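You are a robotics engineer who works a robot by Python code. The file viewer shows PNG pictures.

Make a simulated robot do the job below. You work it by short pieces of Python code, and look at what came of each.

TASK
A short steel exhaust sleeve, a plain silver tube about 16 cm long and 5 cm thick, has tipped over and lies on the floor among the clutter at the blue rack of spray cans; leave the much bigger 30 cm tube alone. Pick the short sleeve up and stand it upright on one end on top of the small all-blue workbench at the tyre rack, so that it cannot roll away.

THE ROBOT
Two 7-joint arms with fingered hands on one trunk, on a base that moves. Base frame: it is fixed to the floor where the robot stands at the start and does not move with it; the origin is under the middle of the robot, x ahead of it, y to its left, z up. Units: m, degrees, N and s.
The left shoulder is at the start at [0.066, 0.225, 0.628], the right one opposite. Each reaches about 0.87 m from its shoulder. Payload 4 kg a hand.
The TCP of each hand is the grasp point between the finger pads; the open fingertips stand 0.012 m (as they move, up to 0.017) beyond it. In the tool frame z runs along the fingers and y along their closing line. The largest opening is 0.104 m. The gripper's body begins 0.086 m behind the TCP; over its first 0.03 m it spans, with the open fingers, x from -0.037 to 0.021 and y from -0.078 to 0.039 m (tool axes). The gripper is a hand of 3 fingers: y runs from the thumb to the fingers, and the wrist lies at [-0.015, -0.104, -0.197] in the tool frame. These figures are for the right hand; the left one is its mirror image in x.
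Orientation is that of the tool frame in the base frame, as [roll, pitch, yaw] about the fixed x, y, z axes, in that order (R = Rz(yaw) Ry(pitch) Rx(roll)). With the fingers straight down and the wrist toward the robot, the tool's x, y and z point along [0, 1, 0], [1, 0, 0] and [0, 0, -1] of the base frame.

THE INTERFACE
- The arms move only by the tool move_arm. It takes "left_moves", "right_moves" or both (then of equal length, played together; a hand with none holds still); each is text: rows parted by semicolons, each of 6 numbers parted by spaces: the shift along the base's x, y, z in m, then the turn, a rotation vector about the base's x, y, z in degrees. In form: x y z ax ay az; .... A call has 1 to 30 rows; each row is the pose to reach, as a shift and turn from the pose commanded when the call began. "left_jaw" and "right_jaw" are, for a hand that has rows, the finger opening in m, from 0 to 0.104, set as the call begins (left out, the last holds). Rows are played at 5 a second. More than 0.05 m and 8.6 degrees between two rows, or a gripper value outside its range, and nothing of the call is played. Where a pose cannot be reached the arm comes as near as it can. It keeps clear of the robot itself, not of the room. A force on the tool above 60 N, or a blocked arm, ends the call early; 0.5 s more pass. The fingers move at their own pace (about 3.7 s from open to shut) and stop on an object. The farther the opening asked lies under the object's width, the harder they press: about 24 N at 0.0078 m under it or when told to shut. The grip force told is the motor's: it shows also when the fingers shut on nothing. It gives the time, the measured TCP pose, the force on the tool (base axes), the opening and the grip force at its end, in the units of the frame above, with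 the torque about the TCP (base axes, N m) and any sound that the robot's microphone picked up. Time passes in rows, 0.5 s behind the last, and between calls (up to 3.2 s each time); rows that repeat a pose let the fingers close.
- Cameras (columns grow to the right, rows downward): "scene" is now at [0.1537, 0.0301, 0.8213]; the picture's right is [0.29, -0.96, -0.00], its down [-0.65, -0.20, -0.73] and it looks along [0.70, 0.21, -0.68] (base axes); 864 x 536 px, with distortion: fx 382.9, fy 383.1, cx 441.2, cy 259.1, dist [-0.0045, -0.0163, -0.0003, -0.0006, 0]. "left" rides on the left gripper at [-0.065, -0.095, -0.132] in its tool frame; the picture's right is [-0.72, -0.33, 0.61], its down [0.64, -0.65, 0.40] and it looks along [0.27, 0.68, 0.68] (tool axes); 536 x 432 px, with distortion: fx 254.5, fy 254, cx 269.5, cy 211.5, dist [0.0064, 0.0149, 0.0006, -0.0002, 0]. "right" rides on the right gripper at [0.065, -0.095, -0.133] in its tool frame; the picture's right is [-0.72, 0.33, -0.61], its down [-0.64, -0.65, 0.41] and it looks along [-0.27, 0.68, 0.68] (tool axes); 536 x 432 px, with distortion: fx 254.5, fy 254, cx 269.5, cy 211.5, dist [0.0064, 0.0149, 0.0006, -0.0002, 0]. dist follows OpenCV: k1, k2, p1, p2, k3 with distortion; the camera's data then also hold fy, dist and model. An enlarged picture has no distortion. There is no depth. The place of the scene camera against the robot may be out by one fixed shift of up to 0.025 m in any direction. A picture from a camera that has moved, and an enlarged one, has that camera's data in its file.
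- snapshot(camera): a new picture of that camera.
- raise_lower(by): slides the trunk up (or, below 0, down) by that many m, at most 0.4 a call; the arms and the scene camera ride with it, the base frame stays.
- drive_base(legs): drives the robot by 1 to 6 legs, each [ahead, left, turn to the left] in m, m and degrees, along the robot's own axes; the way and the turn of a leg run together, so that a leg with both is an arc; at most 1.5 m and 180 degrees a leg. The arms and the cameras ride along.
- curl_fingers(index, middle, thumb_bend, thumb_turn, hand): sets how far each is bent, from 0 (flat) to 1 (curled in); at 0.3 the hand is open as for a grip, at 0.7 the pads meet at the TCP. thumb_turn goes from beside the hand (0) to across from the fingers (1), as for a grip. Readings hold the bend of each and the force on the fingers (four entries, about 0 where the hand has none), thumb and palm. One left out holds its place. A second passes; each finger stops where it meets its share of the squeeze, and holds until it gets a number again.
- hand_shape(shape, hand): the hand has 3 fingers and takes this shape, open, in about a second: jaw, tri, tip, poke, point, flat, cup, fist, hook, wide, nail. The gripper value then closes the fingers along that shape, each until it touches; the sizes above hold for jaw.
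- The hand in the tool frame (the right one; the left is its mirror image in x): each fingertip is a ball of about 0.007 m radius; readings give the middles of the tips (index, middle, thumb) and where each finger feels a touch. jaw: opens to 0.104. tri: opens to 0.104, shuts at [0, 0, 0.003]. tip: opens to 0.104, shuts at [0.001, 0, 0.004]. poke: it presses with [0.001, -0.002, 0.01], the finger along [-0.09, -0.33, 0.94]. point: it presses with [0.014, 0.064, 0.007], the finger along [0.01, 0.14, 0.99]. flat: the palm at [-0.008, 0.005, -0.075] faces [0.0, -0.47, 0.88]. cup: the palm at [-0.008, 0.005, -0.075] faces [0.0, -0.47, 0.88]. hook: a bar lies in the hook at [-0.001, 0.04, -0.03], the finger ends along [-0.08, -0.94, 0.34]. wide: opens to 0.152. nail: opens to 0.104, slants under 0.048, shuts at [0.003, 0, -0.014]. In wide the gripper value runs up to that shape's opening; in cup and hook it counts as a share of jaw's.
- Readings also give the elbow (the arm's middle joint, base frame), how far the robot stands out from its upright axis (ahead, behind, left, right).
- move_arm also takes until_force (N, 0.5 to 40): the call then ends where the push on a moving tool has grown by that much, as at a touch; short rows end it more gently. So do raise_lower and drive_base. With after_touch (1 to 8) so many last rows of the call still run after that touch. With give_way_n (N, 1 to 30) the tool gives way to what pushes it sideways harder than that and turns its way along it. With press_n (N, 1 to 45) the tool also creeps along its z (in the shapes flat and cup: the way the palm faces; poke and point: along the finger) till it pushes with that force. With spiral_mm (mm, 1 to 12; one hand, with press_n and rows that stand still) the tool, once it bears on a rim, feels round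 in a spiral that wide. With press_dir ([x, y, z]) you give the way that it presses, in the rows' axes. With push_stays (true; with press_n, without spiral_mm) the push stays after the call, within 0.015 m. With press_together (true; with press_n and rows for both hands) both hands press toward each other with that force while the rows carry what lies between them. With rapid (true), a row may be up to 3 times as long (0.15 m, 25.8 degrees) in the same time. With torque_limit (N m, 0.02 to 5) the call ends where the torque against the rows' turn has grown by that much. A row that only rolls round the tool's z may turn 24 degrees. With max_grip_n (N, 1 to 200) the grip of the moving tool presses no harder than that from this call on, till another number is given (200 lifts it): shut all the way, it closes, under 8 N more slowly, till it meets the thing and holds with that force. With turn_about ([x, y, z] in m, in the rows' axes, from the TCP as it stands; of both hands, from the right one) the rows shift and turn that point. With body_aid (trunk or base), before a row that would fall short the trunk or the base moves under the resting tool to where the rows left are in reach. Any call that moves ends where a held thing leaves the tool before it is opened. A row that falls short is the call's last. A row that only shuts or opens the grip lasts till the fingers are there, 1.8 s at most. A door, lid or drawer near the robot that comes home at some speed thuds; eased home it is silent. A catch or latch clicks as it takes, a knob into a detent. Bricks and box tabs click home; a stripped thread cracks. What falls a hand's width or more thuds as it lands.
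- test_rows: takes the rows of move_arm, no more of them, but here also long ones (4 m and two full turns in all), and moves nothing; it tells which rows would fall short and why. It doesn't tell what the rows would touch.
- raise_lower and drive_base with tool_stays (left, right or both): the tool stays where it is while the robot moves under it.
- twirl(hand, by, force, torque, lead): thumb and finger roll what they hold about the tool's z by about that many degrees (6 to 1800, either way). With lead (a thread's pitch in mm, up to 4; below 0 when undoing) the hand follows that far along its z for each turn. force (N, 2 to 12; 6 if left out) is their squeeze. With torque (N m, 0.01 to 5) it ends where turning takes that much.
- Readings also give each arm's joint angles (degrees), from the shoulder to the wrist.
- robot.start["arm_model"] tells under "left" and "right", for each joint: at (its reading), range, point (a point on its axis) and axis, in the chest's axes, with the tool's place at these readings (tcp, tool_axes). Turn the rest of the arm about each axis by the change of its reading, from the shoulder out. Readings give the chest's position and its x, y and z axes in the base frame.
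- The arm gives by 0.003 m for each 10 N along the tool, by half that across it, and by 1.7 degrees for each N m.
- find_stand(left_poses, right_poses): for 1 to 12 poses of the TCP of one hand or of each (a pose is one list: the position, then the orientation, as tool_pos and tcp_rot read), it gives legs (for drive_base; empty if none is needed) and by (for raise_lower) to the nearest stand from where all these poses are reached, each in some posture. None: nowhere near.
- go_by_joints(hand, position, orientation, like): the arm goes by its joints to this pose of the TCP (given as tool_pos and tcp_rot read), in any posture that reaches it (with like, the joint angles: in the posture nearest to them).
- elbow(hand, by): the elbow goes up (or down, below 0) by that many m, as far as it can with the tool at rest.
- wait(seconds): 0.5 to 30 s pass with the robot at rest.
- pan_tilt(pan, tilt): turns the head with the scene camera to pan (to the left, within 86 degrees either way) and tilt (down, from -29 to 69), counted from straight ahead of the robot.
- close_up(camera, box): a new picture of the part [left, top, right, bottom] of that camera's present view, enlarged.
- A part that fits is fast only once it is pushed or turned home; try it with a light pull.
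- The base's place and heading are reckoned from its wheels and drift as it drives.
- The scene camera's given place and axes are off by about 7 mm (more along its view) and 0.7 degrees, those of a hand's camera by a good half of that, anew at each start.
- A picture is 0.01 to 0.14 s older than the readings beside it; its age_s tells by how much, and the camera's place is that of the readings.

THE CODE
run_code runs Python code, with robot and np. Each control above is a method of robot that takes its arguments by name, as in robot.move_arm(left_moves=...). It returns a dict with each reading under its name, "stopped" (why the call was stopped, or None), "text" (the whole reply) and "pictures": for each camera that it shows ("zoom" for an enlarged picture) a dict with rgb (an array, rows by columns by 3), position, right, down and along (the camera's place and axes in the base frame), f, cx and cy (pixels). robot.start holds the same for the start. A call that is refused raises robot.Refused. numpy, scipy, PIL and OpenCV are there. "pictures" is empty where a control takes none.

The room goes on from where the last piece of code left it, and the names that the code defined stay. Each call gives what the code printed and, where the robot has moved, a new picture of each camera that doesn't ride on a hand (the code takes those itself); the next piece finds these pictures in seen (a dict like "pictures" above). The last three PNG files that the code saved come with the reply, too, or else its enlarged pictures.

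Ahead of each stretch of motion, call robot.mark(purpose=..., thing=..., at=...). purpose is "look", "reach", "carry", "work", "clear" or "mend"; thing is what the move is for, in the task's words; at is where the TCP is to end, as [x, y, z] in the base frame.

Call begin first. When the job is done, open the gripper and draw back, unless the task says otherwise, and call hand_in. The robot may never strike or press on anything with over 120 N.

Request:
begin()

```text
The code runs in /workdir/runs/start0.
time_s: 0.0
left_tool_pos: [0.4084, 0.1637, 0.2615]
left_tcp_rot: [-179.9, 0.0, 90.0]
left_ft_force: [-0.1, -0.9, 0.5]
left_wrist_torque: [0.01, 0.0, 0.0]
left_gripper_width: 0.1038
left_grip_force: 0.0
left_shape: jaw
left_bend: [0.3, 0.3, 0.3, 0.97]
left_finger forces: [0.0, 0.0, 0.0, 0.1, 0.0, 0.0]
left_fingertips: [[-0.0067, 0.058, 0.0026], [0.0109, 0.0579, 0.0043], [0.0002, -0.0597, 0.0019]]
left_joint angles: [-10.9, 10.1, -17.0, 136.0, -3.8, -87.3, 16.5]
left_elbow: [0.0351, 0.27, 0.3091]
right_tool_pos: [0.5024, -0.3335, 0.2825]
right_tcp_rot: [-179.9, 0.0, 90.0]
right_ft_force: [0.4, 0.9, 0.7]
right_wrist_torque: [0.0, -0.01, -0.01]
right_gripper_width: 0.1037
right_grip_force: 0.0
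right_shape: jaw
right_bend: [0.3, 0.3, 0.3, 0.97]
right_finger forces: [0.0, 0.0, 0.0, 0.0, 0.1, 0.1]
right_fingertips: [[0.0061, 0.0575, 0.0023], [-0.0108, 0.0593, 0.0039], [-0.0007, -0.0586, 0.0026]]
right_joint angles: [0.4, 34.1, 3.4, 118.6, 29.4, -79.6, 13.4]
right_elbow: [0.1006, -0.4072, 0.364]
trunk travel left (down, up): [-0.043, 0.897]
robot x, y, heading: [-0.0012, 0.0, -0.0]
stands out: [0.577, 0.344, 0.333, 0.479]
chest position: [0.0005, -0.0006, 0.6267]
chest axes: [[1.0, 0.0, -0.0013], [0.0, 1.0, 0.0008], [0.0013, -0.0008, 1.0]]
head pan, tilt: [16.7, 43.0]
at 0 s; pictures: scene
```

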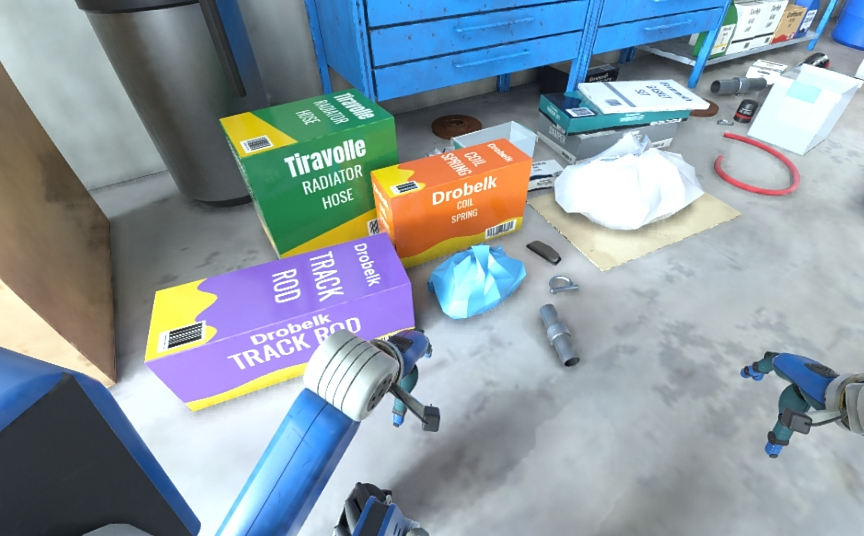

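```python
import json
s=robot.start
print(s.keys())
for k,v in s.items():
    if k not in('pictures','text'): print(k, v)
p=s['pictures']['scene']
print({k:v for k,v in p.items() if k!='rgb'})
z1=robot.close_up(camera='scene',box=[500,260,640,390])
z2=robot.close_up(camera='scene',box=[680,30,840,150])
```

```text
dict_keys(['stopped', 'text', 'time_s', 'left_tool_pos', 'left_tcp_rot', 'left_ft_force', 'left_wrist_torque', 'left_gripper_width', 'left_grip_force', 'left_shape', 'left_bend', 'left_finger forces', 'left_fingertips', 'left_joint angles', 'left_elbow', 'right_tool_pos', 'right_tcp_rot', 'right_ft_force', 'right_wrist_torque', 'right_gripper_width', 'right_grip_force', 'right_shape', 'right_bend', 'right_finger forces', 'right_fingertips', 'right_joint angles', 'right_elbow', 'trunk travel left (down, up)', 'robot x, y, heading', 'stands out', 'chest position', 'chest axes', 'head pan, tilt', 'pictures', 'arm_model'])
stopped None
time_s 0.0
left_tool_pos [0.4084, 0.1637, 0.2615]
left_tcp_rot [-179.9, 0.0, 90.0]
left_ft_force [-0.1, -0.9, 0.5]
left_wrist_torque [0.01, 0.0, 0.0]
left_gripper_width 0.1038
left_grip_force 0.0
left_shape jaw
left_bend [0.3, 0.3, 0.3, 0.97]
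left_finger forces [0.0, 0.0, 0.0, 0.1, 0.0, 0.0]
left_fingertips [[-0.0067, 0.058, 0.0026], [0.0109, 0.0579, 0.0043], [0.0002, -0.0597, 0.0019]]
left_joint angles [-10.9, 10.1, -17.0, 136.0, -3.8, -87.3, 16.5]
left_elbow [0.0351, 0.27, 0.3091]
right_tool_pos [0.5024, -0.3335, 0.2825]
right_tcp_rot [-179.9, 0.0, 90.0]
right_ft_force [0.4, 0.9, 0.7]
right_wrist_torque [0.0, -0.01, -0.01]
right_gripper_width 0.1037
right_grip_force 0.0
right_shape jaw
right_bend [0.3, 0.3, 0.3, 0.97]
right_finger forces [0.0, 0.0, 0.0, 0.0, 0.1, 0.1]
right_fingertips [[0.0061, 0.0575, 0.0023], [-0.0108, 0.0593, 0.0039], [-0.0007, -0.0586, 0.0026]]
right_joint angles [0.4, 34.1, 3.4, 118.6, 29.4, -79.6, 13.4]
right_elbow [0.1006, -0.4072, 0.364]
trunk travel left (down, up) [-0.043, 0.897]
robot x, y, heading [-0.0012, 0.0, -0.0]
stands out [0.577, 0.344, 0.333, 0.479]
chest position [0.0005, -0.0006, 0.6267]
chest axes [[1.0, 0.0, -0.0013], [0.0, 1.0, 0.0008], [0.0013, -0.0008, 1.0]]
head pan, tilt [16.7, 43.0]
arm_model {'left': {'at': [-10.91, 10.07, -16.95, 135.98, -3.77, -87.34, 16.53], 'range': [[-66.0, 170.0], [-23.0, 147.0], [-147.0, 147.0], [2.0, 144.0], [-164.0, 164.0], [-115.0, 115.0], [-172.0, 172.0]], 'point': [[0.0692, 0.1555, 0.0008], [0.0652, 0.2254, 0.0011], [0.0473, 0.2416, -0.0918], [0.034, 0.2724, -0.3153], [0.1316, 0.2418, -0.2849], [0.3039, 0.1801, -0.1672], [0.337, 0.18, -0.211]], 'axis': [[0.0004, -0.9556, -0.2948], [0.9822, 0.0558, -0.1795], [0.1865, -0.1689, 0.9678], [-0.2637, -0.9576, -0.1163], [-0.7918, 0.2837, -0.5409], [-0.2269, -0.9588, -0.1708], [-0.6032, 0.0007, 0.7976]], 'slides': [False, False, False, False, False, False, False], 'tcp': [0.4086, 0.1648, -0.3642], 'tool_axes': [[0.0, 1.0, -0.0009], [1.0, 0.0, 0.0017], [0.0017, -0.0009, -1.0]]}, 'right': {'at':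 [0.42, 34.07, 3.39, 118.63, 29.41, -79.61, 13.36], 'range': [[-66.0, 170.0], [-23.0, 147.0], [-147.0, 147.0], [2.0, 144.0], [-164.0, 164.0], [-115.0, 115.0], [-172.0, 172.0]], 'point': [[0.0692, -0.1545, 0.0011], [0.0693, -0.2245, 0.0011], [0.0701, -0.2784, -0.0783], [0.1019, -0.4054, -0.2625], [0.2057, -0.3975, -0.2394], [0.3955, -0.348, -0.1451], [0.4287, -0.348, -0.189]], 'axis': [[-0.0004, -0.9551, 0.2962], [-1.0, -0.0022, -0.0084], [0.0082, -0.5608, -0.8279], [-0.062, -0.8266, 0.5594], [0.8721, 0.2277, 0.4332], [0.1843, -0.9728, 0.1402], [0.6032, -0.0007, -0.7976]], 'slides': [False, False, False, False, False, False, False], 'tcp': [0.5003, -0.333, -0.3422], 'tool_axes': [[0.0, 1.0, -0.0009], [1.0, 0.0, 0.0017], [0.0017, -0.0009, -1.0]]}}
{'position': array([0.1537, 0.0301, 0.8213]), 'right': array([ 0.2874, -0.9578, -0.0011]), 'down': array([-0.6548, -0.1956, -0.73  ]), 'along': array([ 0.699 ,  0.2105, -0.6834]), 'f': 382.9, 'cx': 441.2, 'cy': 259.1, 'fy': 383.1, 'dist': array([-0.0045, -0.0163, -0.0003, -0.0006,  0.    ]), 'model': 'radial', 'age_s': 0.042}
at 0 s; pictures: 002_zoom.png, 003_zoom.png
```

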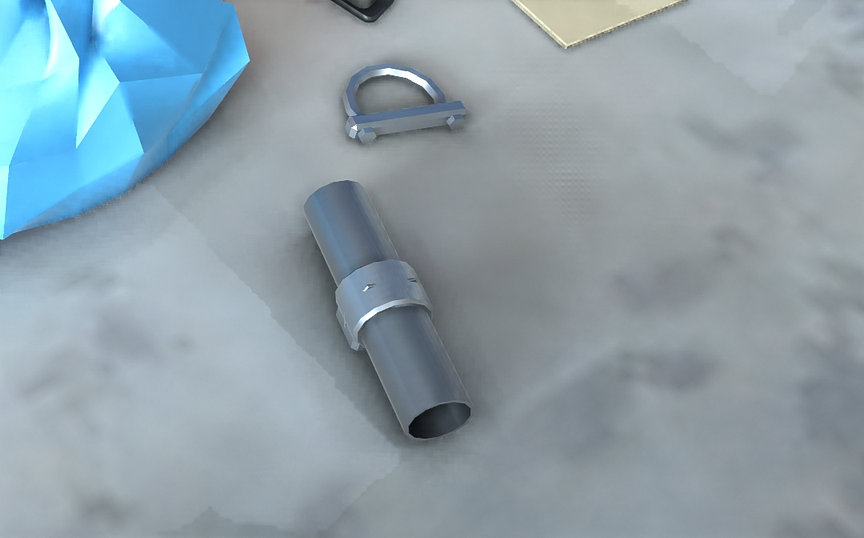

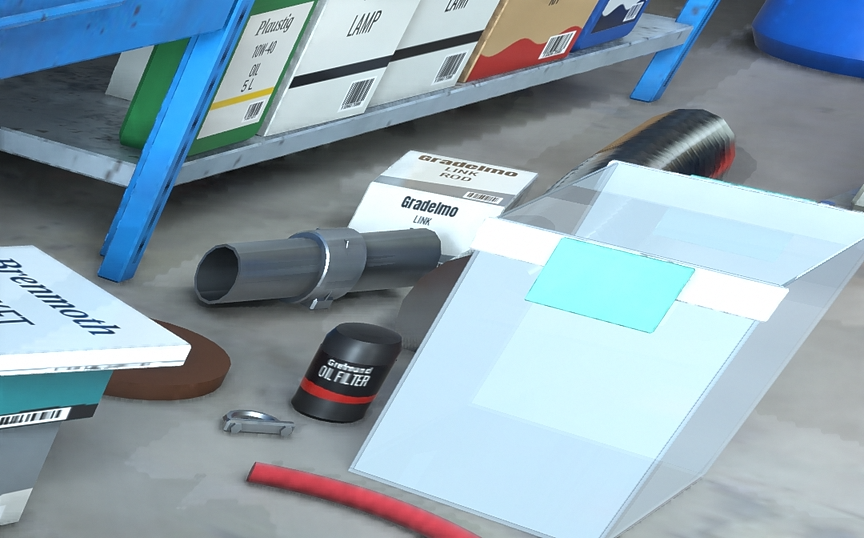

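```python
import cv2
from PIL import Image
from scipy.spatial.transform import Rotation as Rot
def ray(p,u,v):
    fy=p.get('fy',p['f'])
    if 'dist' in p and p['dist'] is not None:
        K=np.array([[p['f'],0,p['cx']],[0,fy,p['cy']],[0,0,1.]])
        x,y=cv2.undistortPoints(np.array([[[u,v]]],float),K,np.array(p['dist'],float))[0,0]
    else:
        x,y=(u-p['cx'])/p['f'],(v-p['cy'])/fy
    d=np.array(p['along'])+x*np.array(p['right'])+y*np.array(p['down'])
    return np.array(p['position']),d/np.linalg.norm(d)
def onz(p,u,v,z=0):
    o,d=ray(p,u,v); return o+d*(z-o[2])/d[2]
def proj(p,X):
    X=np.atleast_2d(X)-np.array(p['position'])
    c=np.stack([X@p['right'],X@p['down'],X@p['along']],1)
    fy=p.get('fy',p['f'])
    K=np.array([[p['f'],0,p['cx']],[0,fy,p['cy']],[0,0,1.]])
    dist=np.array(p['dist'],float) if p.get('dist') is not None else np.zeros(5)
    return cv2.projectPoints(c,np.zeros(3),np.zeros(3),K,dist)[0][:,0]
np.set_printoptions(precision=4,suppress=True)
Z1=z1['pictures']['zoom'];Z2=z2['pictures']['zoom']
print({k:v for k,v in Z1.items() if k!='rgb'})
a=onz(Z1,439,420,.025);b=onz(Z1,333,197,.025);print(a,b,np.linalg.norm(a-b))
print(np.linalg.norm(onz(Z1,407,430,.025)-onz(Z1,471,411,.025)))
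a=onz(Z2,216,275,.04);b=onz(Z2,430,257,.04);print(a,b,np.linalg.norm(a-b))
def save(p,n): Image.fromarray(p['rgb']).save(n)
robot.mark(purpose='look',thing='small all-blue workbench at the tyre rack',at=s['right_tool_pos'])
views={}
for i,(pan,tilt) in enumerate([(10,5),(-75,10)]):
    r=robot.pan_tilt(pan=pan,tilt=tilt)
    p=r['pictures'].get('scene') or robot.snapshot(camera='scene')['pictures']['scene']
    views[(pan,tilt)]=p; save(p,f'v{i}.png')
```

```text
{'position': array([0.1537, 0.0301, 0.8213]), 'right': array([ 0.2874, -0.9578, -0.0011]), 'down': array([-0.6548, -0.1956, -0.73  ]), 'along': array([ 0.699 ,  0.2105, -0.6834]), 'f': 1576.2, 'cx': -100.6, 'cy': -3.9, 'age_s': 0.042}
[ 0.7158 -0.1237  0.025 ] [ 0.8658 -0.0498  0.025 ] 0.16719286104966116
0.0416846185211124
[ 2.8188 -0.8447  0.04  ] [ 2.988  -1.1561  0.04  ] 0.35442519439939074
at 3 s; pictures: scene, v0.png, v1.png
```

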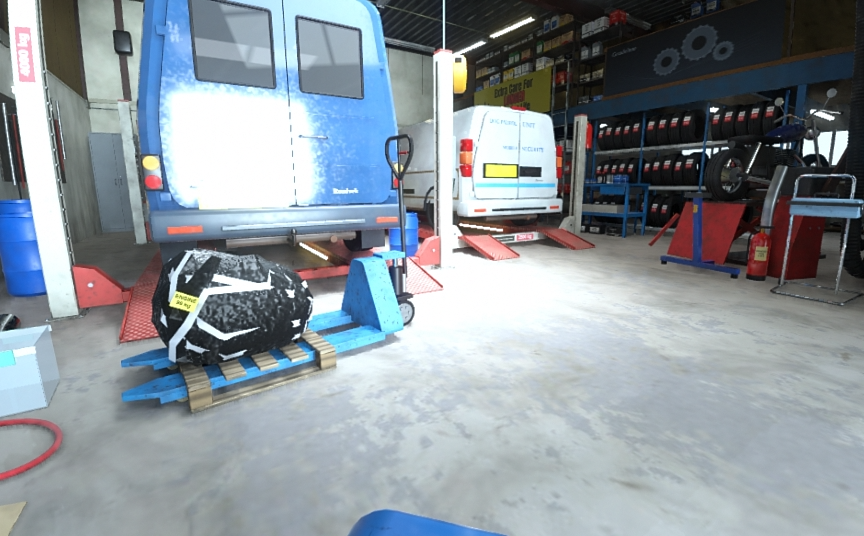

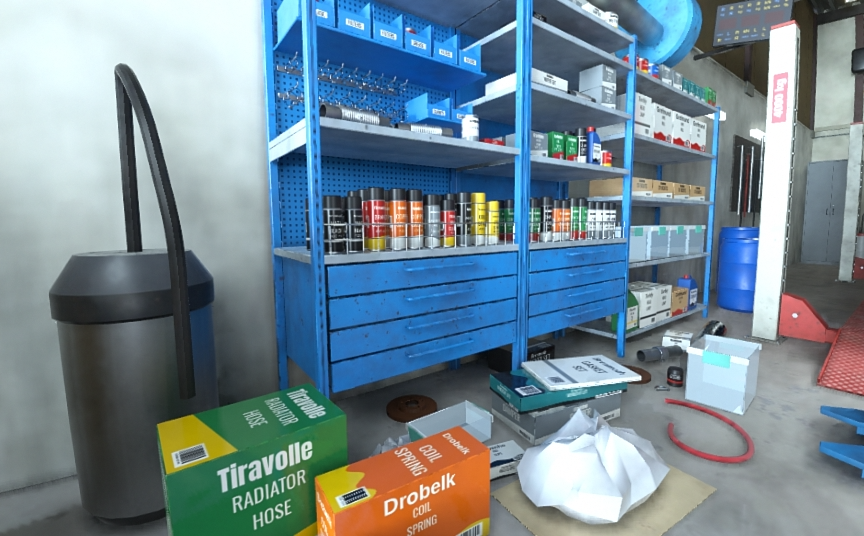

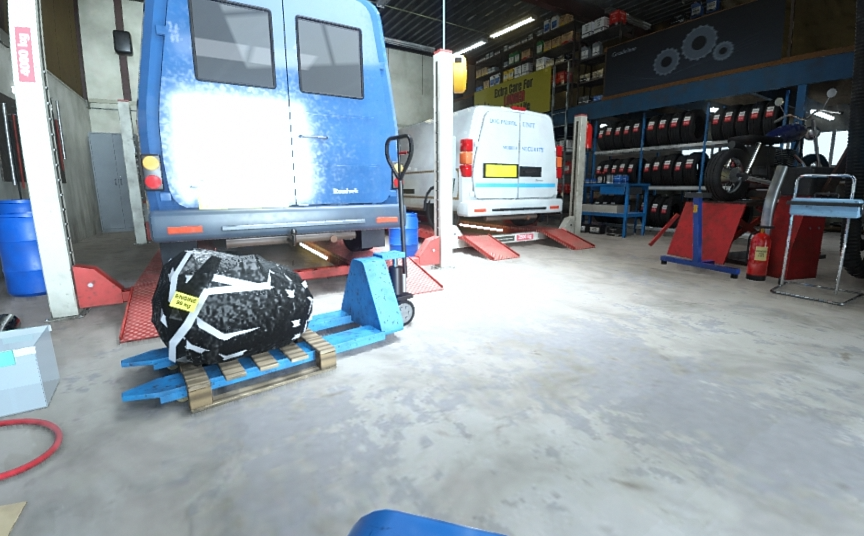

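```python
V=views[(-75,10)]
print({k:v for k,v in V.items() if k!='rgb'})
zb=robot.close_up(camera='scene',box=[560,150,700,260])['pictures']['zoom']
zc=robot.close_up(camera='scene',box=[540,100,864,330])['pictures']['zoom']
for n,(u,v) in dict(leg1=(624,237),leg2=(643,235),lift=(575,247),ramp=(595,247),ramp2=(519,258),ramp3=(443,289),jackwheel=(408,325),pallet=(336,368),pallet2=(191,412),fork=(123,402),stand1=(661,264),stand2=(738,279),ext=(757,281),cart=(772,294),cart2=(845,305),handle=(650,245)).items(): print(n,onz(V,u,v))
```

```text
{'position': array([ 0.0837, -0.1221,  0.8904]), 'right': array([-0.9658, -0.2591,  0.0011]), 'down': array([-0.046 ,  0.1674, -0.9848]), 'along': array([ 0.255 , -0.9512, -0.1736]), 'f': 382.9, 'cx': 441.2, 'cy': 259.1, 'fy': 383.1, 'dist': array([-0.0045, -0.0163, -0.0003, -0.0006,  0.    ]), 'model': 'radial', 'age_s': 0.029}
leg1 [-1.485 -8.436  0.   ]
leg2 [-1.9458 -8.9399  0.    ]
lift [-0.427  -6.6831  0.    ]
ramp [-0.745  -6.7711  0.    ]
ramp2 [ 0.3906 -5.3653  0.    ]
ramp3 [ 0.9613 -3.4615  0.    ]
jackwheel [ 0.9421 -2.4573  0.    ]
pallet [ 1.0785 -1.7539  0.    ]
pallet2 [ 1.4446 -1.235   0.    ]
fork [ 1.7937 -1.2102 -0.    ]
stand1 [-1.3663 -5.3885  0.    ]
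stand2 [-1.9141 -4.6628  0.    ]
ext [-2.064  -4.6071  0.    ]
cart [-1.9284 -4.0459  0.    ]
cart2 [-2.3407 -3.7885  0.    ]
handle [-1.6876 -7.2809  0.    ]
at 3 s; pictures: 009_zoom.png, 010_zoom.png
```

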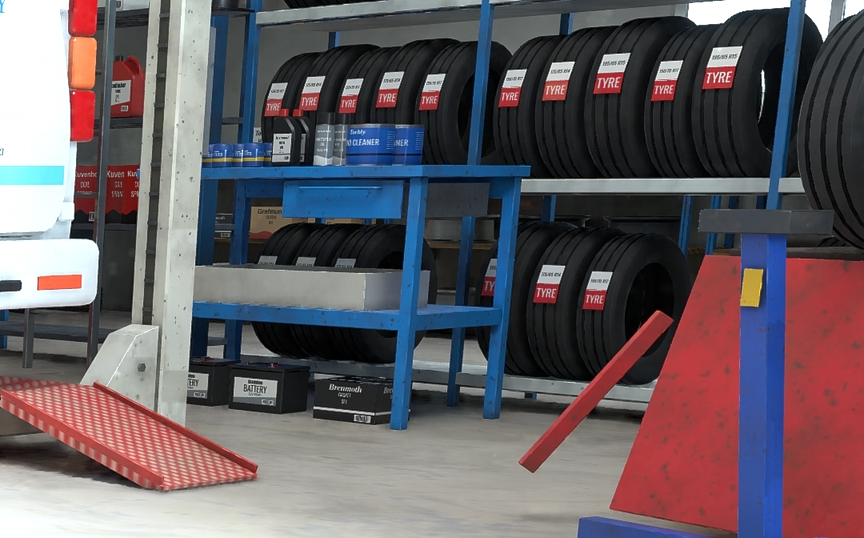

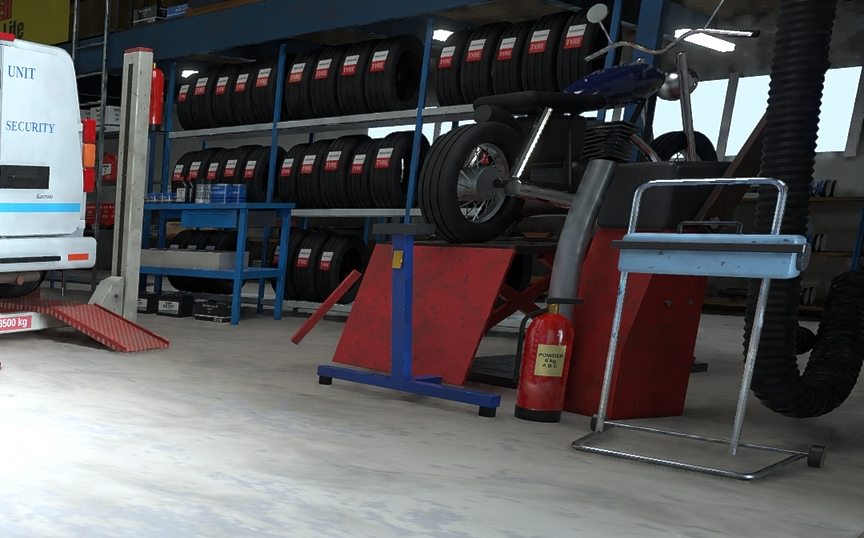

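```python
P0=s['pictures']['scene']
for n,(u,v) in dict(board=(115,385),board2=(108,222),purple1=(192,412),purple2=(415,330),bag1=(455,320),bag2=(500,305),bag3=(526,275),clamp=(563,287),pad=(545,255),card=(603,271),card2=(741,214),wheel=(380,500)).items(): print(n,onz(P0,u,v))
def RM(rpy): return Rot.from_euler('xyz',rpy,degrees=True).as_matrix()
for h in('left','right'):
    R=RM(s[h+'_tcp_rot']);T=np.array(s[h+'_tool_pos'])
    print(h,proj(P0,np.array(s[h+'_fingertips'])@R.T+T))
C=np.array([0.791,-0.087,0.022])
for h in('left','right'):
  for yaw in(26,-154):
    poses=[[*C,180,0,yaw],[C[0],C[1],0.2,180,0,yaw]]
    try:
        r=robot.find_stand(**{h+'_poses':[list(map(float,q)) for q in poses]}); print(h,yaw,r['text'])
    except Exception as e: print(e)
im=Image.fromarray(P0['rgb'])
im.crop((340,300,480,440)).resize((840,840),Image.BICUBIC).save('a.png')
im.crop((720,330,860,470)).resize((840,840),Image.BICUBIC).save('b.png')
Image.fromarray(Z1['rgb']).crop((260,160,520,460)).resize((780,900),Image.BICUBIC).save('c.png')
```

```text
board [0.3594 0.893  0.    ]
board2 [ 0.8391  1.4726 -0.    ]
purple1 [0.3615 0.6691 0.    ]
purple2 [0.7138 0.2708 0.    ]
bag1 [0.7754 0.1789 0.    ]
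bag2 [0.8617 0.0726 0.    ]
bag3 [0.9998 0.0187 0.    ]
clamp [ 0.9814 -0.0912  0.    ]
pad [ 1.1063 -0.0274  0.    ]
card [ 1.0839 -0.2037  0.    ]
card2 [ 1.534  -0.6908  0.    ]
wheel [0.3252 0.2026 0.    ]
left [[422.307  369.1715]
 [412.2653 367.0555]
 [391.3196 437.6575]]
right [[741.1424 389.0017]
 [752.1621 391.2044]
 [766.791  467.1673]]
left 26 legs: [[0.375, -0.15, 0.0]]
by: 0.0
left -154 legs: [[0.45, -0.45, 0.0]]
by: 0.0
right 26 legs: [[0.3, 0.075, 0.0], [0.0, 0.0, 15.0]]
by: 0.0
right -154 legs: [[0.45, 0.0, 0.0]]
by: 0.0
at 3 s; pictures: scene, a.png, b.png, c.png
```

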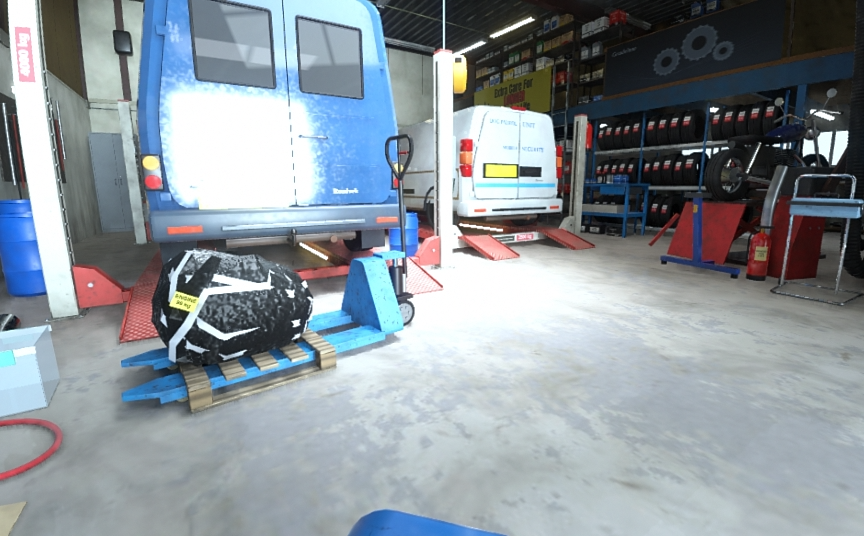

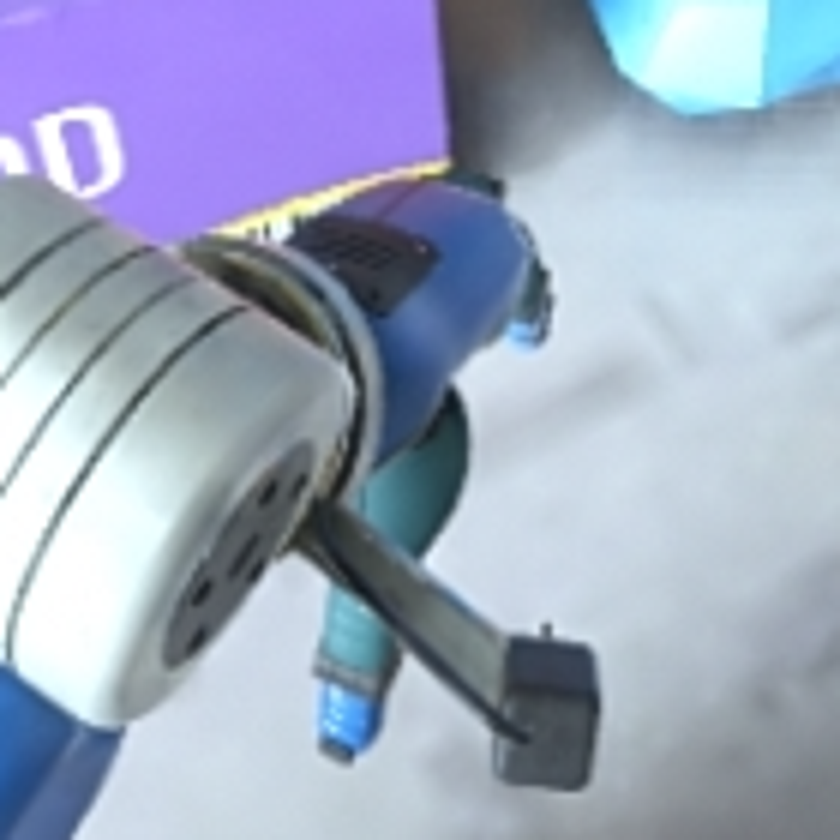

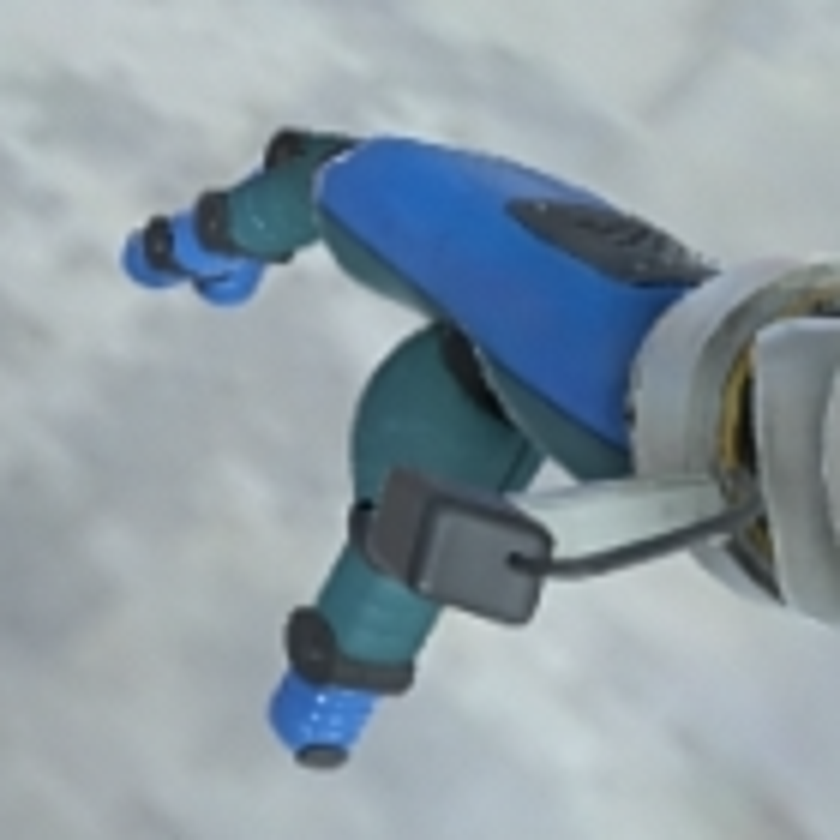

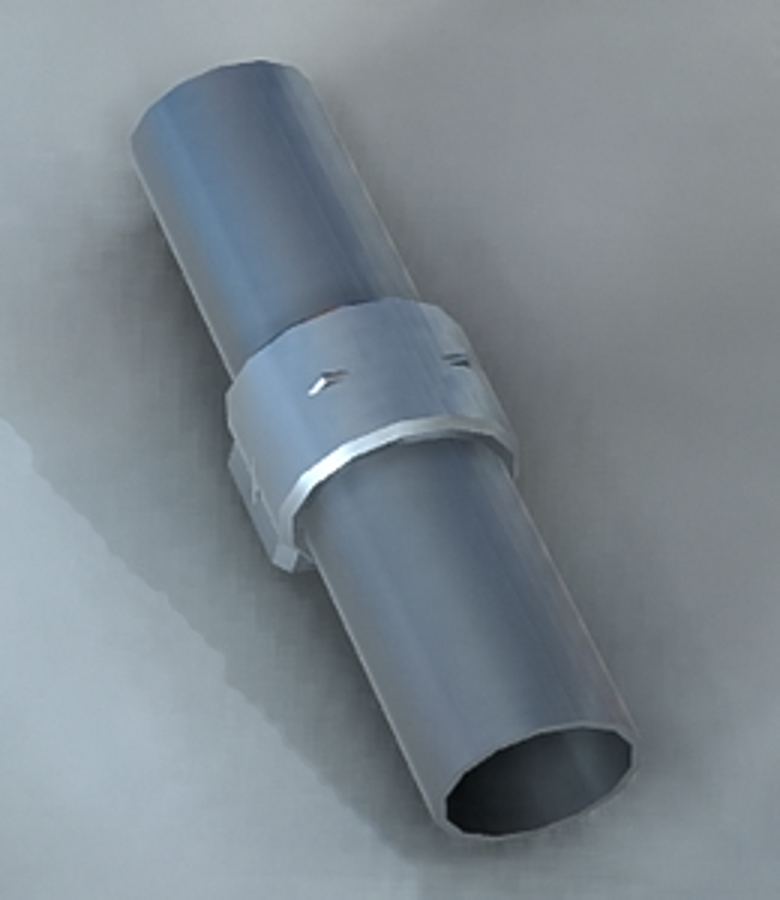

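```python
from scipy.optimize import least_squares
tips={h:np.array(s[h+'_fingertips'])@RM(s[h+'_tcp_rot']).T+np.array(s[h+'_tool_pos']) for h in('left','right')}
X=np.array([tips['left'][0],tips['left'][2],*tips['right']])
U=np.array([[427.3,354.5],[397.5,420.3],[744.5,372.8],[757,375.7],[772,450.8]])
def corr(p,x,hd=0):
    q=dict(p); q['position']=np.array(p['position'])+Rot.from_euler('z',hd,degrees=True).apply(x[:3])
    A=np.stack([p['right'],p['down'],p['along']],1)@Rot.from_rotvec(x[3:6]).as_matrix()
    q['right'],q['down'],q['along']=A.T
    return q
f=lambda x:np.r_[(proj(corr(P0,x),X)-U).ravel()/1.0,x[:3]/0.015,x[3:]/np.radians(0.5)]
sol=least_squares(f,np.zeros(6));cal=sol.x;print(cal,np.degrees(cal[3:]),sol.fun)
Zc=corr(Z1,cal)
a=onz(Zc,439,420,.025);b=onz(Zc,333,200,.025);print(a,b,np.linalg.norm(a-b),(a+b)/2,np.degrees(np.arctan2(*(b-a)[[1,0]])))
AM=s['arm_model']
def fk(h,q):
    m=AM[h];R=np.eye(3);t=np.zeros(3);pts=[]
    for i in range(7):
        p=np.array(m['point'][i]);pts.append(R@p+t)
        Ri=Rot.from_rotvec(np.array(m['axis'][i])*np.radians(q[i]-m['at'][i])).as_matrix()
        t=R@(p-Ri@p)+t;R=R@Ri
    return R@np.array(m['tcp'])+t,R@np.array(m['tool_axes']).T,np.array(pts)
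def ik(h,T,R,q0):
    rg=np.array(AM[h]['range']);q0=np.array(q0,float)
    def f(q):
        t,r,_=fk(h,q);return np.r_[(t-T)*1000,np.degrees(Rot.from_matrix(r@R.T).as_rotvec())*3,(q-q0)*0.01]
    so=least_squares(f,np.clip(q0,rg[:,0]+3.1,rg[:,1]-3.1),bounds=(rg[:,0]+3,rg[:,1]-3))
    return so.x,np.linalg.norm(so.fun[:6])
C=(a+b)/2
for h,(bx,by,hd) in [('left',(.25,-.1,-30)),('left',(.22,-.05,-30)),('left',(.28,-.1,-40)),('left',(.25,-.15,-20)),('right',(.25,0,0)),('right',(.25,-.05,15))]:
    Rb=Rot.from_euler('z',hd,degrees=True).as_matrix()
    T=Rb.T@(C-np.array([bx,by,.6267]));R=Rb.T@RM([180,0,26])
    q,e=ik(h,T,R,AM[h]['at']);print(h,bx,by,hd,T,q.round(0),round(e,2))
hl=robot.snapshot(camera='left')['pictures']['left'];hr=robot.snapshot(camera='right')['pictures']['right']
save(hl,'a.png');save(hr,'b.png')
```

```text
[-0.0164  0.0021 -0.0133 -0.0055 -0.0025 -0.0006] [-0.3124 -0.1457 -0.0356] [ 0.0839 -0.0368 -0.3488  0.3449  1.0801  0.9191 -0.4171  0.2261 -0.3933
 -1.1882 -1.0958  0.1411 -0.8845 -0.6247 -0.2914 -0.0712]
[ 0.6839 -0.1175  0.025 ] [ 0.8274 -0.0449  0.025 ] 0.16081659936860734 [ 0.7556 -0.0812  0.025 ] 26.838006307150767
left 0.25 -0.1 -30 [ 0.4285  0.2691 -0.6017] [ -9.  24.  -9.  86.  48. -45. -43.] 0.01
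left 0.22 -0.05 -30 [ 0.4794  0.2408 -0.6017] [ -0.  21. -11.  79.  44. -45. -40.] 0.01
left 0.28 -0.1 -40 [ 0.3522  0.3202 -0.6017] [-14.  51. -31.  95.  39. -20.  -1.] 0.01
left 0.25 -0.15 -20 [ 0.4516  0.2376 -0.6017] [ -3.  19.  -7.  81.  49. -51. -55.] 0.01
right 0.25 0 0 [ 0.5056 -0.0812 -0.6017] [ 20.  -7. -30.  55. -32. -83. 107.] 0.01
right 0.25 -0.05 15 [ 0.4803 -0.161  -0.6017] [ 14.  -2. -23.  64. -32. -89. 110.] 0.01
at 3 s; pictures: a.png, b.png
```

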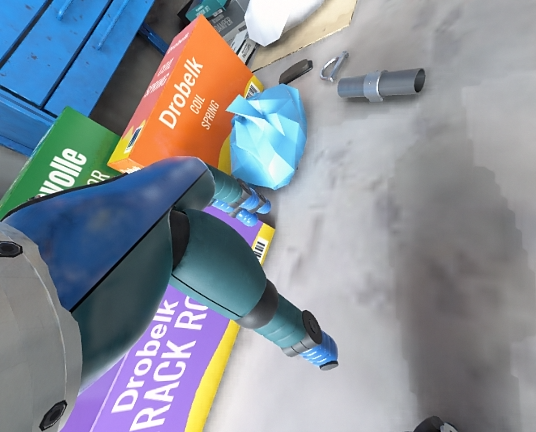

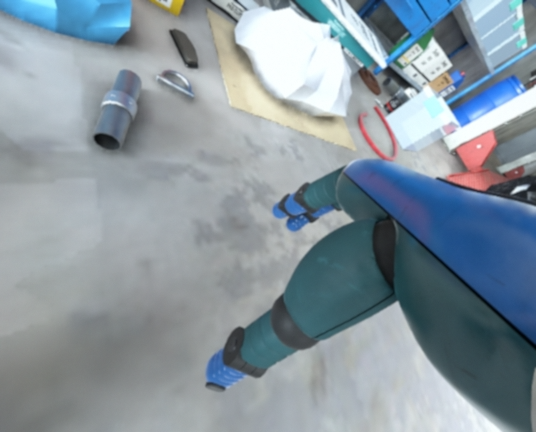

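```python
zl=robot.close_up(camera='left',box=[325,40,437,130])['pictures']['zoom']
zr=robot.close_up(camera='right',box=[56,60,180,160])['pictures']['zoom']
print(zl['rgb'].shape,zr['rgb'].shape)
print(onz(hl,418,80,.025),onz(hl,342,88,.025),onz(hr,107,141,.025),onz(hr,130,76,.025))
print(onz(hl,437,418,.1),onz(hl,437,418,.15))
```

```text
(434, 536, 3) (434, 536, 3)
[ 0.6815 -0.1113  0.025 ] [ 0.819  -0.0375  0.025 ] [ 0.6727 -0.1209  0.025 ] [ 0.8203 -0.0442  0.025 ]
[0.3052 0.1662 0.1   ] [0.3069 0.1548 0.15  ]
at 3 s; pictures: 018_zoom.png, 019_zoom.png
```

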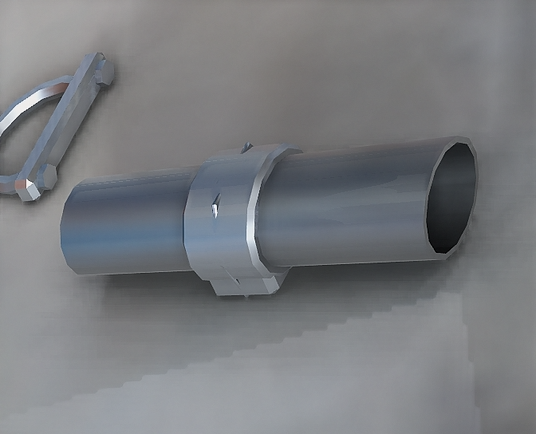

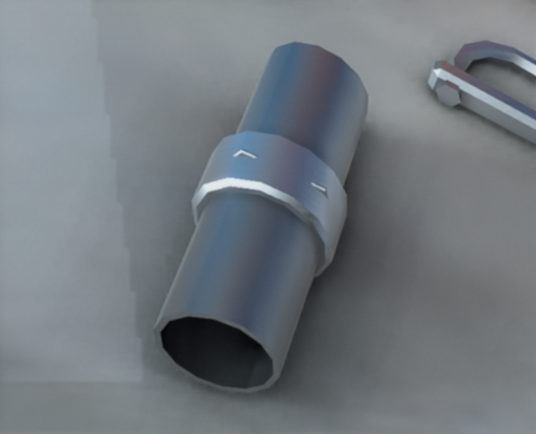

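```python
def tri(obs):
    A=np.zeros((3,3));b=np.zeros(3);rs=[ray(p,u,v) for p,u,v in obs]
    for o,d in rs:
        M=np.eye(3)-np.outer(d,d);A+=M;b+=M@o
    X=np.linalg.solve(A,b)
    return X,[round(float(np.linalg.norm(np.cross(X-o,d))),4) for o,d in rs]
print(tri([(zl,451,198),(zr,218,353),(Zc,439,420)]))
print(tri([(zl,215,207),(zr,245,153),(Zc,369,286)]))
print(tri([(zl,247,146),(zr,322,189),(Zc,412,280)]))
print(tri([(zl,78,227),(zr,318,85),(Zc,333,200)]))
print('lug',tri([(zl,272,288),(Zc,355,345)]),tri([(zl,218,295),(Zc,337,315)]))
def cylpts(c,ax,r,t,n=48):
    u=np.cross(ax,[0.01,0.02,1.]) if abs(ax[2])<.9 else np.cross(ax,[1,0,0.]);u/=np.linalg.norm(u);w=np.cross(ax,u)
    th=np.linspace(0,2*np.pi,n)
    return c+ax*t+r*(np.outer(np.cos(th),u)+np.outer(np.sin(th),w))
def overlay(p,c,ax,name,L=.158,r=.0205,rb=.0245,wb=.03):
    im=p['rgb'].copy()
    for rr,t in[(r,-L/2),(r,L/2),(rb,-wb/2),(rb,wb/2)]:
        cv2.polylines(im,[(proj(p,cylpts(c,ax,rr,t))*16).astype(np.int32)],False,(255,0,0),1,cv2.LINE_AA,4)
    Image.fromarray(im).save(name)
a=tri([(zl,451,198),(zr,218,353),(Zc,439,420)])[0];b=tri([(zl,78,227),(zr,318,85),(Zc,333,200)])[0]
C=(a+b)/2;AX=(b-a)/np.linalg.norm(b-a);print(C,AX,np.linalg.norm(b-a))
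overlay(zl,C,AX,'a.png');overlay(zr,C,AX,'b.png');overlay(Zc,C,AX,'c.png')
```

```text
(array([ 0.6849, -0.1172,  0.016 ]), [0.0019, 0.0056, 0.0046])
(array([ 0.7515, -0.068 ,  0.0361]), [0.0015, 0.0048, 0.005])
(array([ 0.7637, -0.0929,  0.0368]), [0.0014, 0.0048, 0.004])
(array([ 0.8318, -0.0427,  0.0153]), [0.0035, 0.0057, 0.0043])
lug (array([ 0.7535, -0.0738, -0.0194]), [0.0005, 0.0005]) (array([ 0.7738, -0.0607, -0.0199]), [0.0001, 0.0001])
[ 0.7583 -0.0799  0.0156] [ 0.8917  0.4526 -0.004 ] 0.1647131286035364
at 3 s; pictures: a.png, b.png, c.png
```

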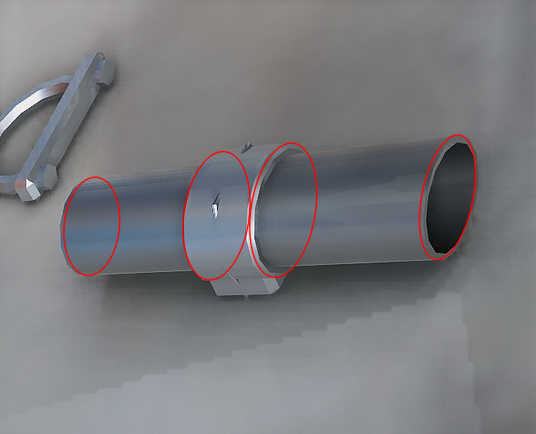

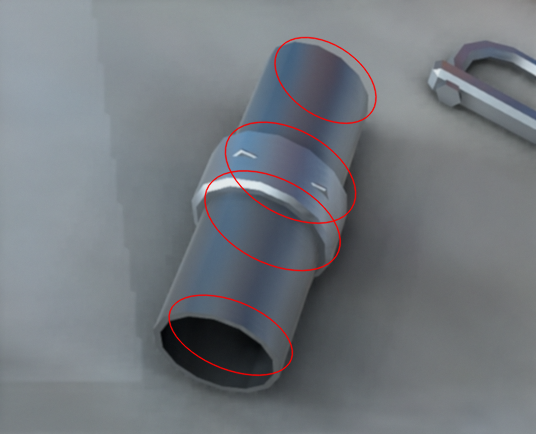

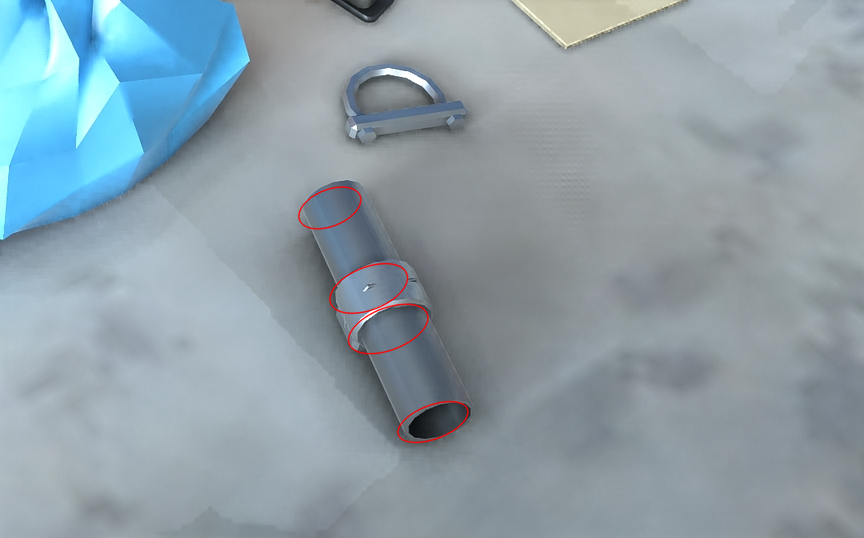

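```python
robot.mark(purpose='reach',thing='short steel exhaust sleeve',at=[0.752,-0.079,0.022])
robot.pan_tilt(pan=25,tilt=58)
r=robot.drive_base(legs=[[0.236,-0.02,-30]])
print(r['text'])
```

```text
time_s: 7.5
left_tool_pos: [0.6637, -0.1478, 0.2601]
left_tcp_rot: [-179.9, -0.1, 59.8]
left_ft_force: [-0.7, -1.0, -0.7]
left_wrist_torque: [0.03, -0.04, -0.05]
left_gripper_width: 0.1038
left_grip_force: 0.1
left_shape: jaw
left_bend: [0.3, 0.3, 0.3, 0.97]
left_finger forces: [0.1, 0.1, 0.0, 0.0, 0.1, 0.0]
left_fingertips: [[-0.0067, 0.058, 0.0026], [0.0109, 0.0579, 0.0043], [0.0002, -0.0597, 0.0019]]
left_joint angles: [-10.8, 10.0, -17.0, 135.9, -3.9, -87.5, 16.5]
left_elbow: [0.3941, 0.131, 0.3117]
right_tool_pos: [0.4948, -0.6245, 0.2825]
right_tcp_rot: [-179.9, -0.1, 59.8]
right_ft_force: [-0.3, -1.0, 0.4]
right_wrist_torque: [0.01, 0.01, 0.0]
right_gripper_width: 0.1035
right_grip_force: 0.1
right_shape: jaw
right_bend: [0.3, 0.3, 0.3, 0.97]
right_finger forces: [0.0, 0.0, 0.0, 0.0, 0.0, 0.0]
right_fingertips: [[0.0061, 0.0575, 0.0023], [-0.0108, 0.0593, 0.0039], [-0.0007, -0.0586, 0.0026]]
right_joint angles: [0.4, 34.1, 3.4, 118.6, 29.5, -79.6, 13.4]
right_elbow: [0.1134, -0.4855, 0.3653]
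trunk travel left (down, up): [-0.043, 0.897]
robot x, y, heading: [0.2248, -0.0845, -30.0]
stands out: [0.577, 0.344, 0.332, 0.479]
chest position: [0.2288, -0.085, 0.6266]
chest axes: [[0.8653, -0.5013, -0.0012], [0.5013, 0.8653, 0.0009], [0.0006, -0.0014, 1.0]]
head pan, tilt: [25.0, 58.0]
at 8 s; pictures: scene
```

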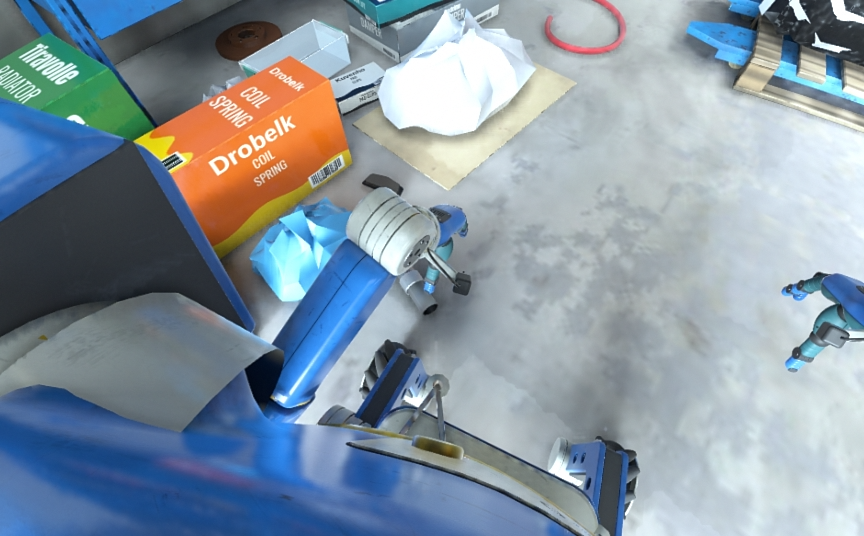

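```python
def pose(r,h='left'): return np.array(r[h+'_tool_pos']),RM(r[h+'_tcp_rot'])
def rows_to(T0,R0,T1,R1,step=.03,astep=6,n=None,ease=True):
    d=np.array(T1)-T0;rv=np.degrees(Rot.from_matrix(R1@R0.T).as_rotvec())
    n=n or max(2,int(np.ceil(max(np.linalg.norm(d)/step,np.linalg.norm(rv)/astep))))
    fs=np.arange(1,n+1)/n
    if ease: fs=.5*fs+.5*(1-np.cos(np.pi*fs))/2
    return '; '.join(' '.join(f'{x:.4f}' for x in np.r_[d*f,rv*f]) for f in fs)
def brief(r,h='left'):
    print('stopped',r['stopped'])
    for l in r['text'].split('\n'):
        if not l.startswith('right_'): print(l)
h0=robot.snapshot(camera='left')['pictures']['left'];save(h0,'a.png')
T0,R0=pose(r)
rows=rows_to(T0,R0,[0.752,-0.079,0.085],RM([180,0,27]))
print(robot.test_rows(left_moves=rows)['text'])
r=robot.move_arm(left_moves=rows,left_jaw=0.09)
brief(r)
h1=robot.snapshot(camera='left')['pictures']['left'];save(h1,'b.png')
u,v=proj(h1,[0.752,-0.079,0.022])[0];print(u,v)
z3=robot.close_up(camera='left',box=[int(u-100),int(v-80),int(u+100),int(v+80)])['pictures']['zoom'];save(z3,'c.png')
```

```text
every row is in reach
left fingertips at the last pose, as now bent (base frame): [[0.774, -0.133, 0.084], [0.789, -0.126, 0.083], [0.726, -0.026, 0.085]]
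stopped None
time_s: 10.1
left_tool_pos: [0.7518, -0.0792, 0.0879]
left_tcp_rot: [-179.9, 0.1, 27.4]
left_ft_force: [-0.2, 0.1, 0.1]
left_wrist_torque: [-0.01, -0.02, 0.02]
left_gripper_width: 0.0906
left_grip_force: 0.1
left_shape: jaw
left_bend: [0.35, 0.35, 0.35, 0.98]
left_finger forces: [0.0, 0.1, 0.0, 0.0, 0.0, 0.1]
left_fingertips: [[-0.0067, 0.0524, 0.0041], [0.0108, 0.0523, 0.0039], [-0.0003, -0.0531, 0.0029]]
left_joint angles: [-5.8, 35.0, -15.9, 96.6, 46.4, -46.4, -23.8]
left_elbow: [0.4838, 0.2297, 0.3603]
left joints allow a turn about the tool's z of: [180.0, -40.0]
trunk travel left (down, up): [-0.043, 0.897]
robot x, y, heading: [0.2245, -0.0843, -29.9]
stands out: [0.577, 0.344, 0.477, 0.478]
chest position: [0.2282, -0.0839, 0.6273]
chest axes: [[0.8658, -0.5003, -0.0015], [0.5003, 0.8658, 0.0001], [0.0012, -0.0008, 1.0]]
head pan, tilt: [25.1, 58.0]
318.0379125070587 280.48677401632665
at 10 s; pictures: scene, a.png, b.png, c.png
```

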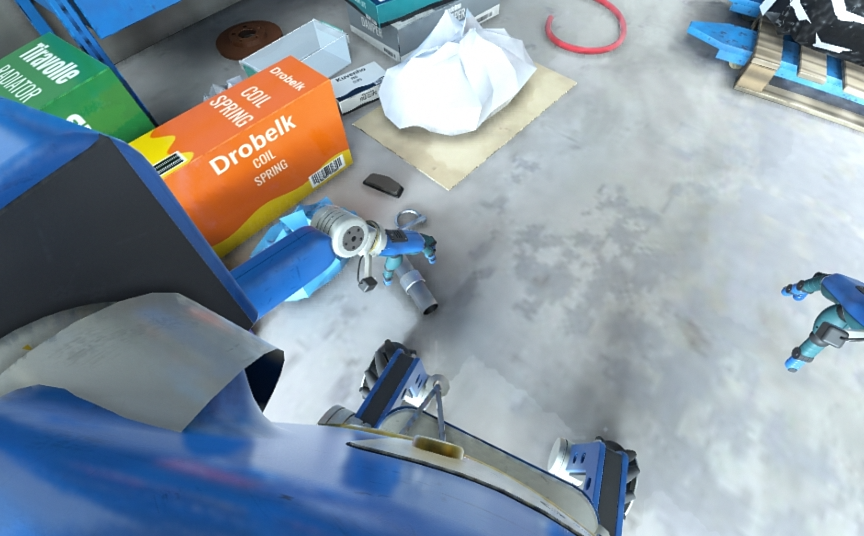

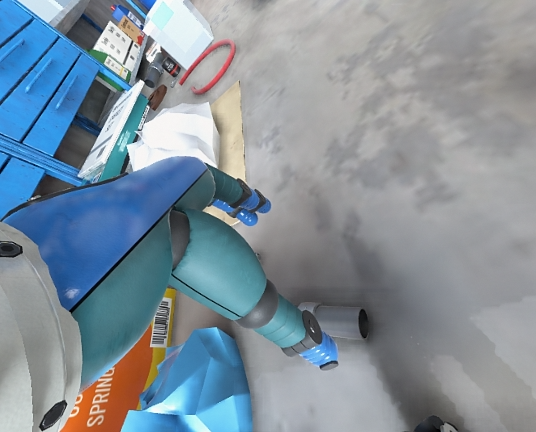

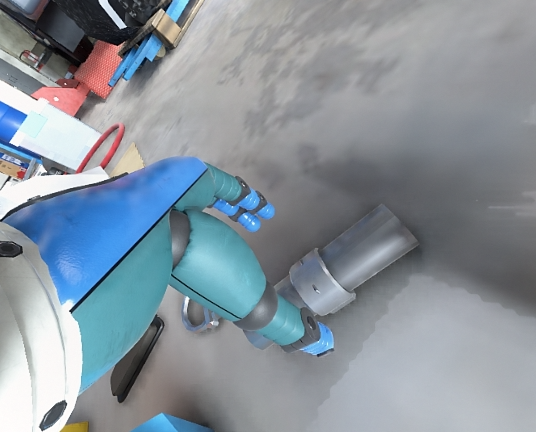

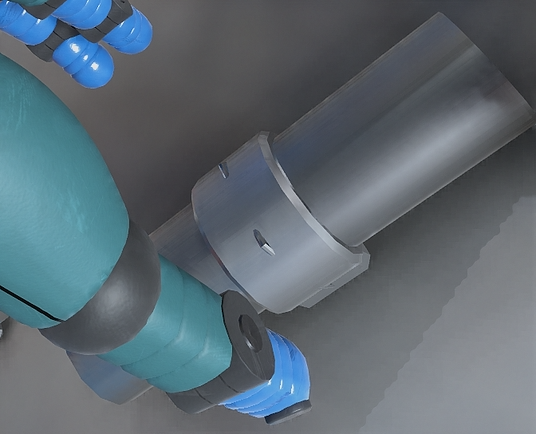

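```python
T,R=pose(r)
print('tips pred',proj(z3,np.array(r['left_fingertips'])@R.T+T))
print('mark1',tri([(zl,215,207),(z3,265,243)]),tri([(zl,215,207),(z3,265,243),(zr,245,153)]))
print('mark2',tri([(zl,247,146),(z3,224,170)]))
print('end',tri([(zl,451,198),(z3,489,65),(h0,364,323)]),tri([(z3,489,65),(h0,364,323)]))
def fitcyl(p,sil,rim,x0,zfix):
    pass
# silhouette points (tube), rim points at near end / band
def dist_axis(p,u,v,c,ax):
    o,d=ray(p,u,v);n=np.cross(d,ax);return abs((c-o)@n)/np.linalg.norm(n)
def rimres(p,u,v,c,ax,rr,t):
    P=proj(p,cylpts(c,ax,rr,t,720));return np.min(np.linalg.norm(P-[u,v],axis=1))
def res(x):
    c=np.array([x[0],x[1],x[4]]);ax=np.array([np.cos(x[2]),np.sin(x[2]),0]);rr=x[3];rb=x[4];L=x[5];wb=x[6]
    e=[(dist_axis(z3,u,v,c,ax)-rr)*3000 for u,v in[(275,137),(438,13),(360,245),(532,126),(150,235),(190,203),(125,402)]]
    e+=[(dist_axis(z3,u,v,c,ax)-rb)*3000 for u,v in[(197,181),(260,132)]]
    e+=[rimres(z3,u,v,c,ax,rr,-L/2) for u,v in[(470,41),(500,73),(530,107)]]
    e+=[rimres(z3,u,v,c,ax,rr,L/2) for u,v in[(68,355),(83,379),(100,396)]]
    e+=[rimres(z3,u,v,c,ax,rb,wb/2) for u,v in[(194,217),(215,250),(243,290)]]
    e+=[rimres(z3,u,v,c,ax,rb,-wb/2) for u,v in[(268,163),(290,198),(325,238)]]
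    return e
so=least_squares(res,[.752,-.079,np.radians(27),.02,.024,.16,.03],x_scale=[.01,.01,.1,.01,.01,.01,.01],diff_step=1e-3)
print(so.x,np.degrees(so.x[2]),so.fun.round(1))
x=so.x;C=np.array([x[0],x[1],x[4]]);AX=np.array([np.cos(x[2]),np.sin(x[2]),0])
overlay(z3,C,AX,'a.png',L=x[5],r=x[3],rb=x[4],wb=x[6]);overlay(h0,C,AX,'b.png',L=x[5],r=x[3],rb=x[4],wb=x[6])
z4=robot.close_up(camera='scene',box=[330,220,490,320])['pictures']['zoom']
overlay(corr(z4,cal,-30),C,AX,'c.png',L=x[5],r=x[3],rb=x[4],wb=x[6])
print(proj(corr(z4,cal,-30),np.array(r['left_fingertips'])@R.T+T))
```

```text
tips pred [[109.3566  16.1278]
 [ 69.0191  52.5542]
 [239.5712 371.5929]]
mark1 (array([ 0.7429, -0.065 ,  0.0431]), [0.0017, 0.0017]) (array([ 0.747 , -0.0673,  0.0367]), [0.0032, 0.0015, 0.0019])
mark2 (array([ 0.7533, -0.0878,  0.0463]), [0.0006, 0.0006])
end (array([ 0.6834, -0.1172,  0.0166]), [0.0027, 0.0019, 0.0024]) (array([ 0.6833, -0.1189,  0.0127]), [0.0013, 0.0013])
[ 0.7491 -0.0787  0.4739  0.0194  0.0232  0.1536  0.0279] 27.15031568346614 [ 0.5  0.   1.7  0.5 -1.3 -0.2 -0.5  0.8  1.   1.4  1.3  0.6  0.6  0.9
  0.   2.2  2.   0.6  1.1  0.8  0.7]
[[568.0978 219.6066]
 [544.8874 188.0165]
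 [325.7769 331.322 ]]
at 10 s; pictures: a.png, b.png, c.png
```

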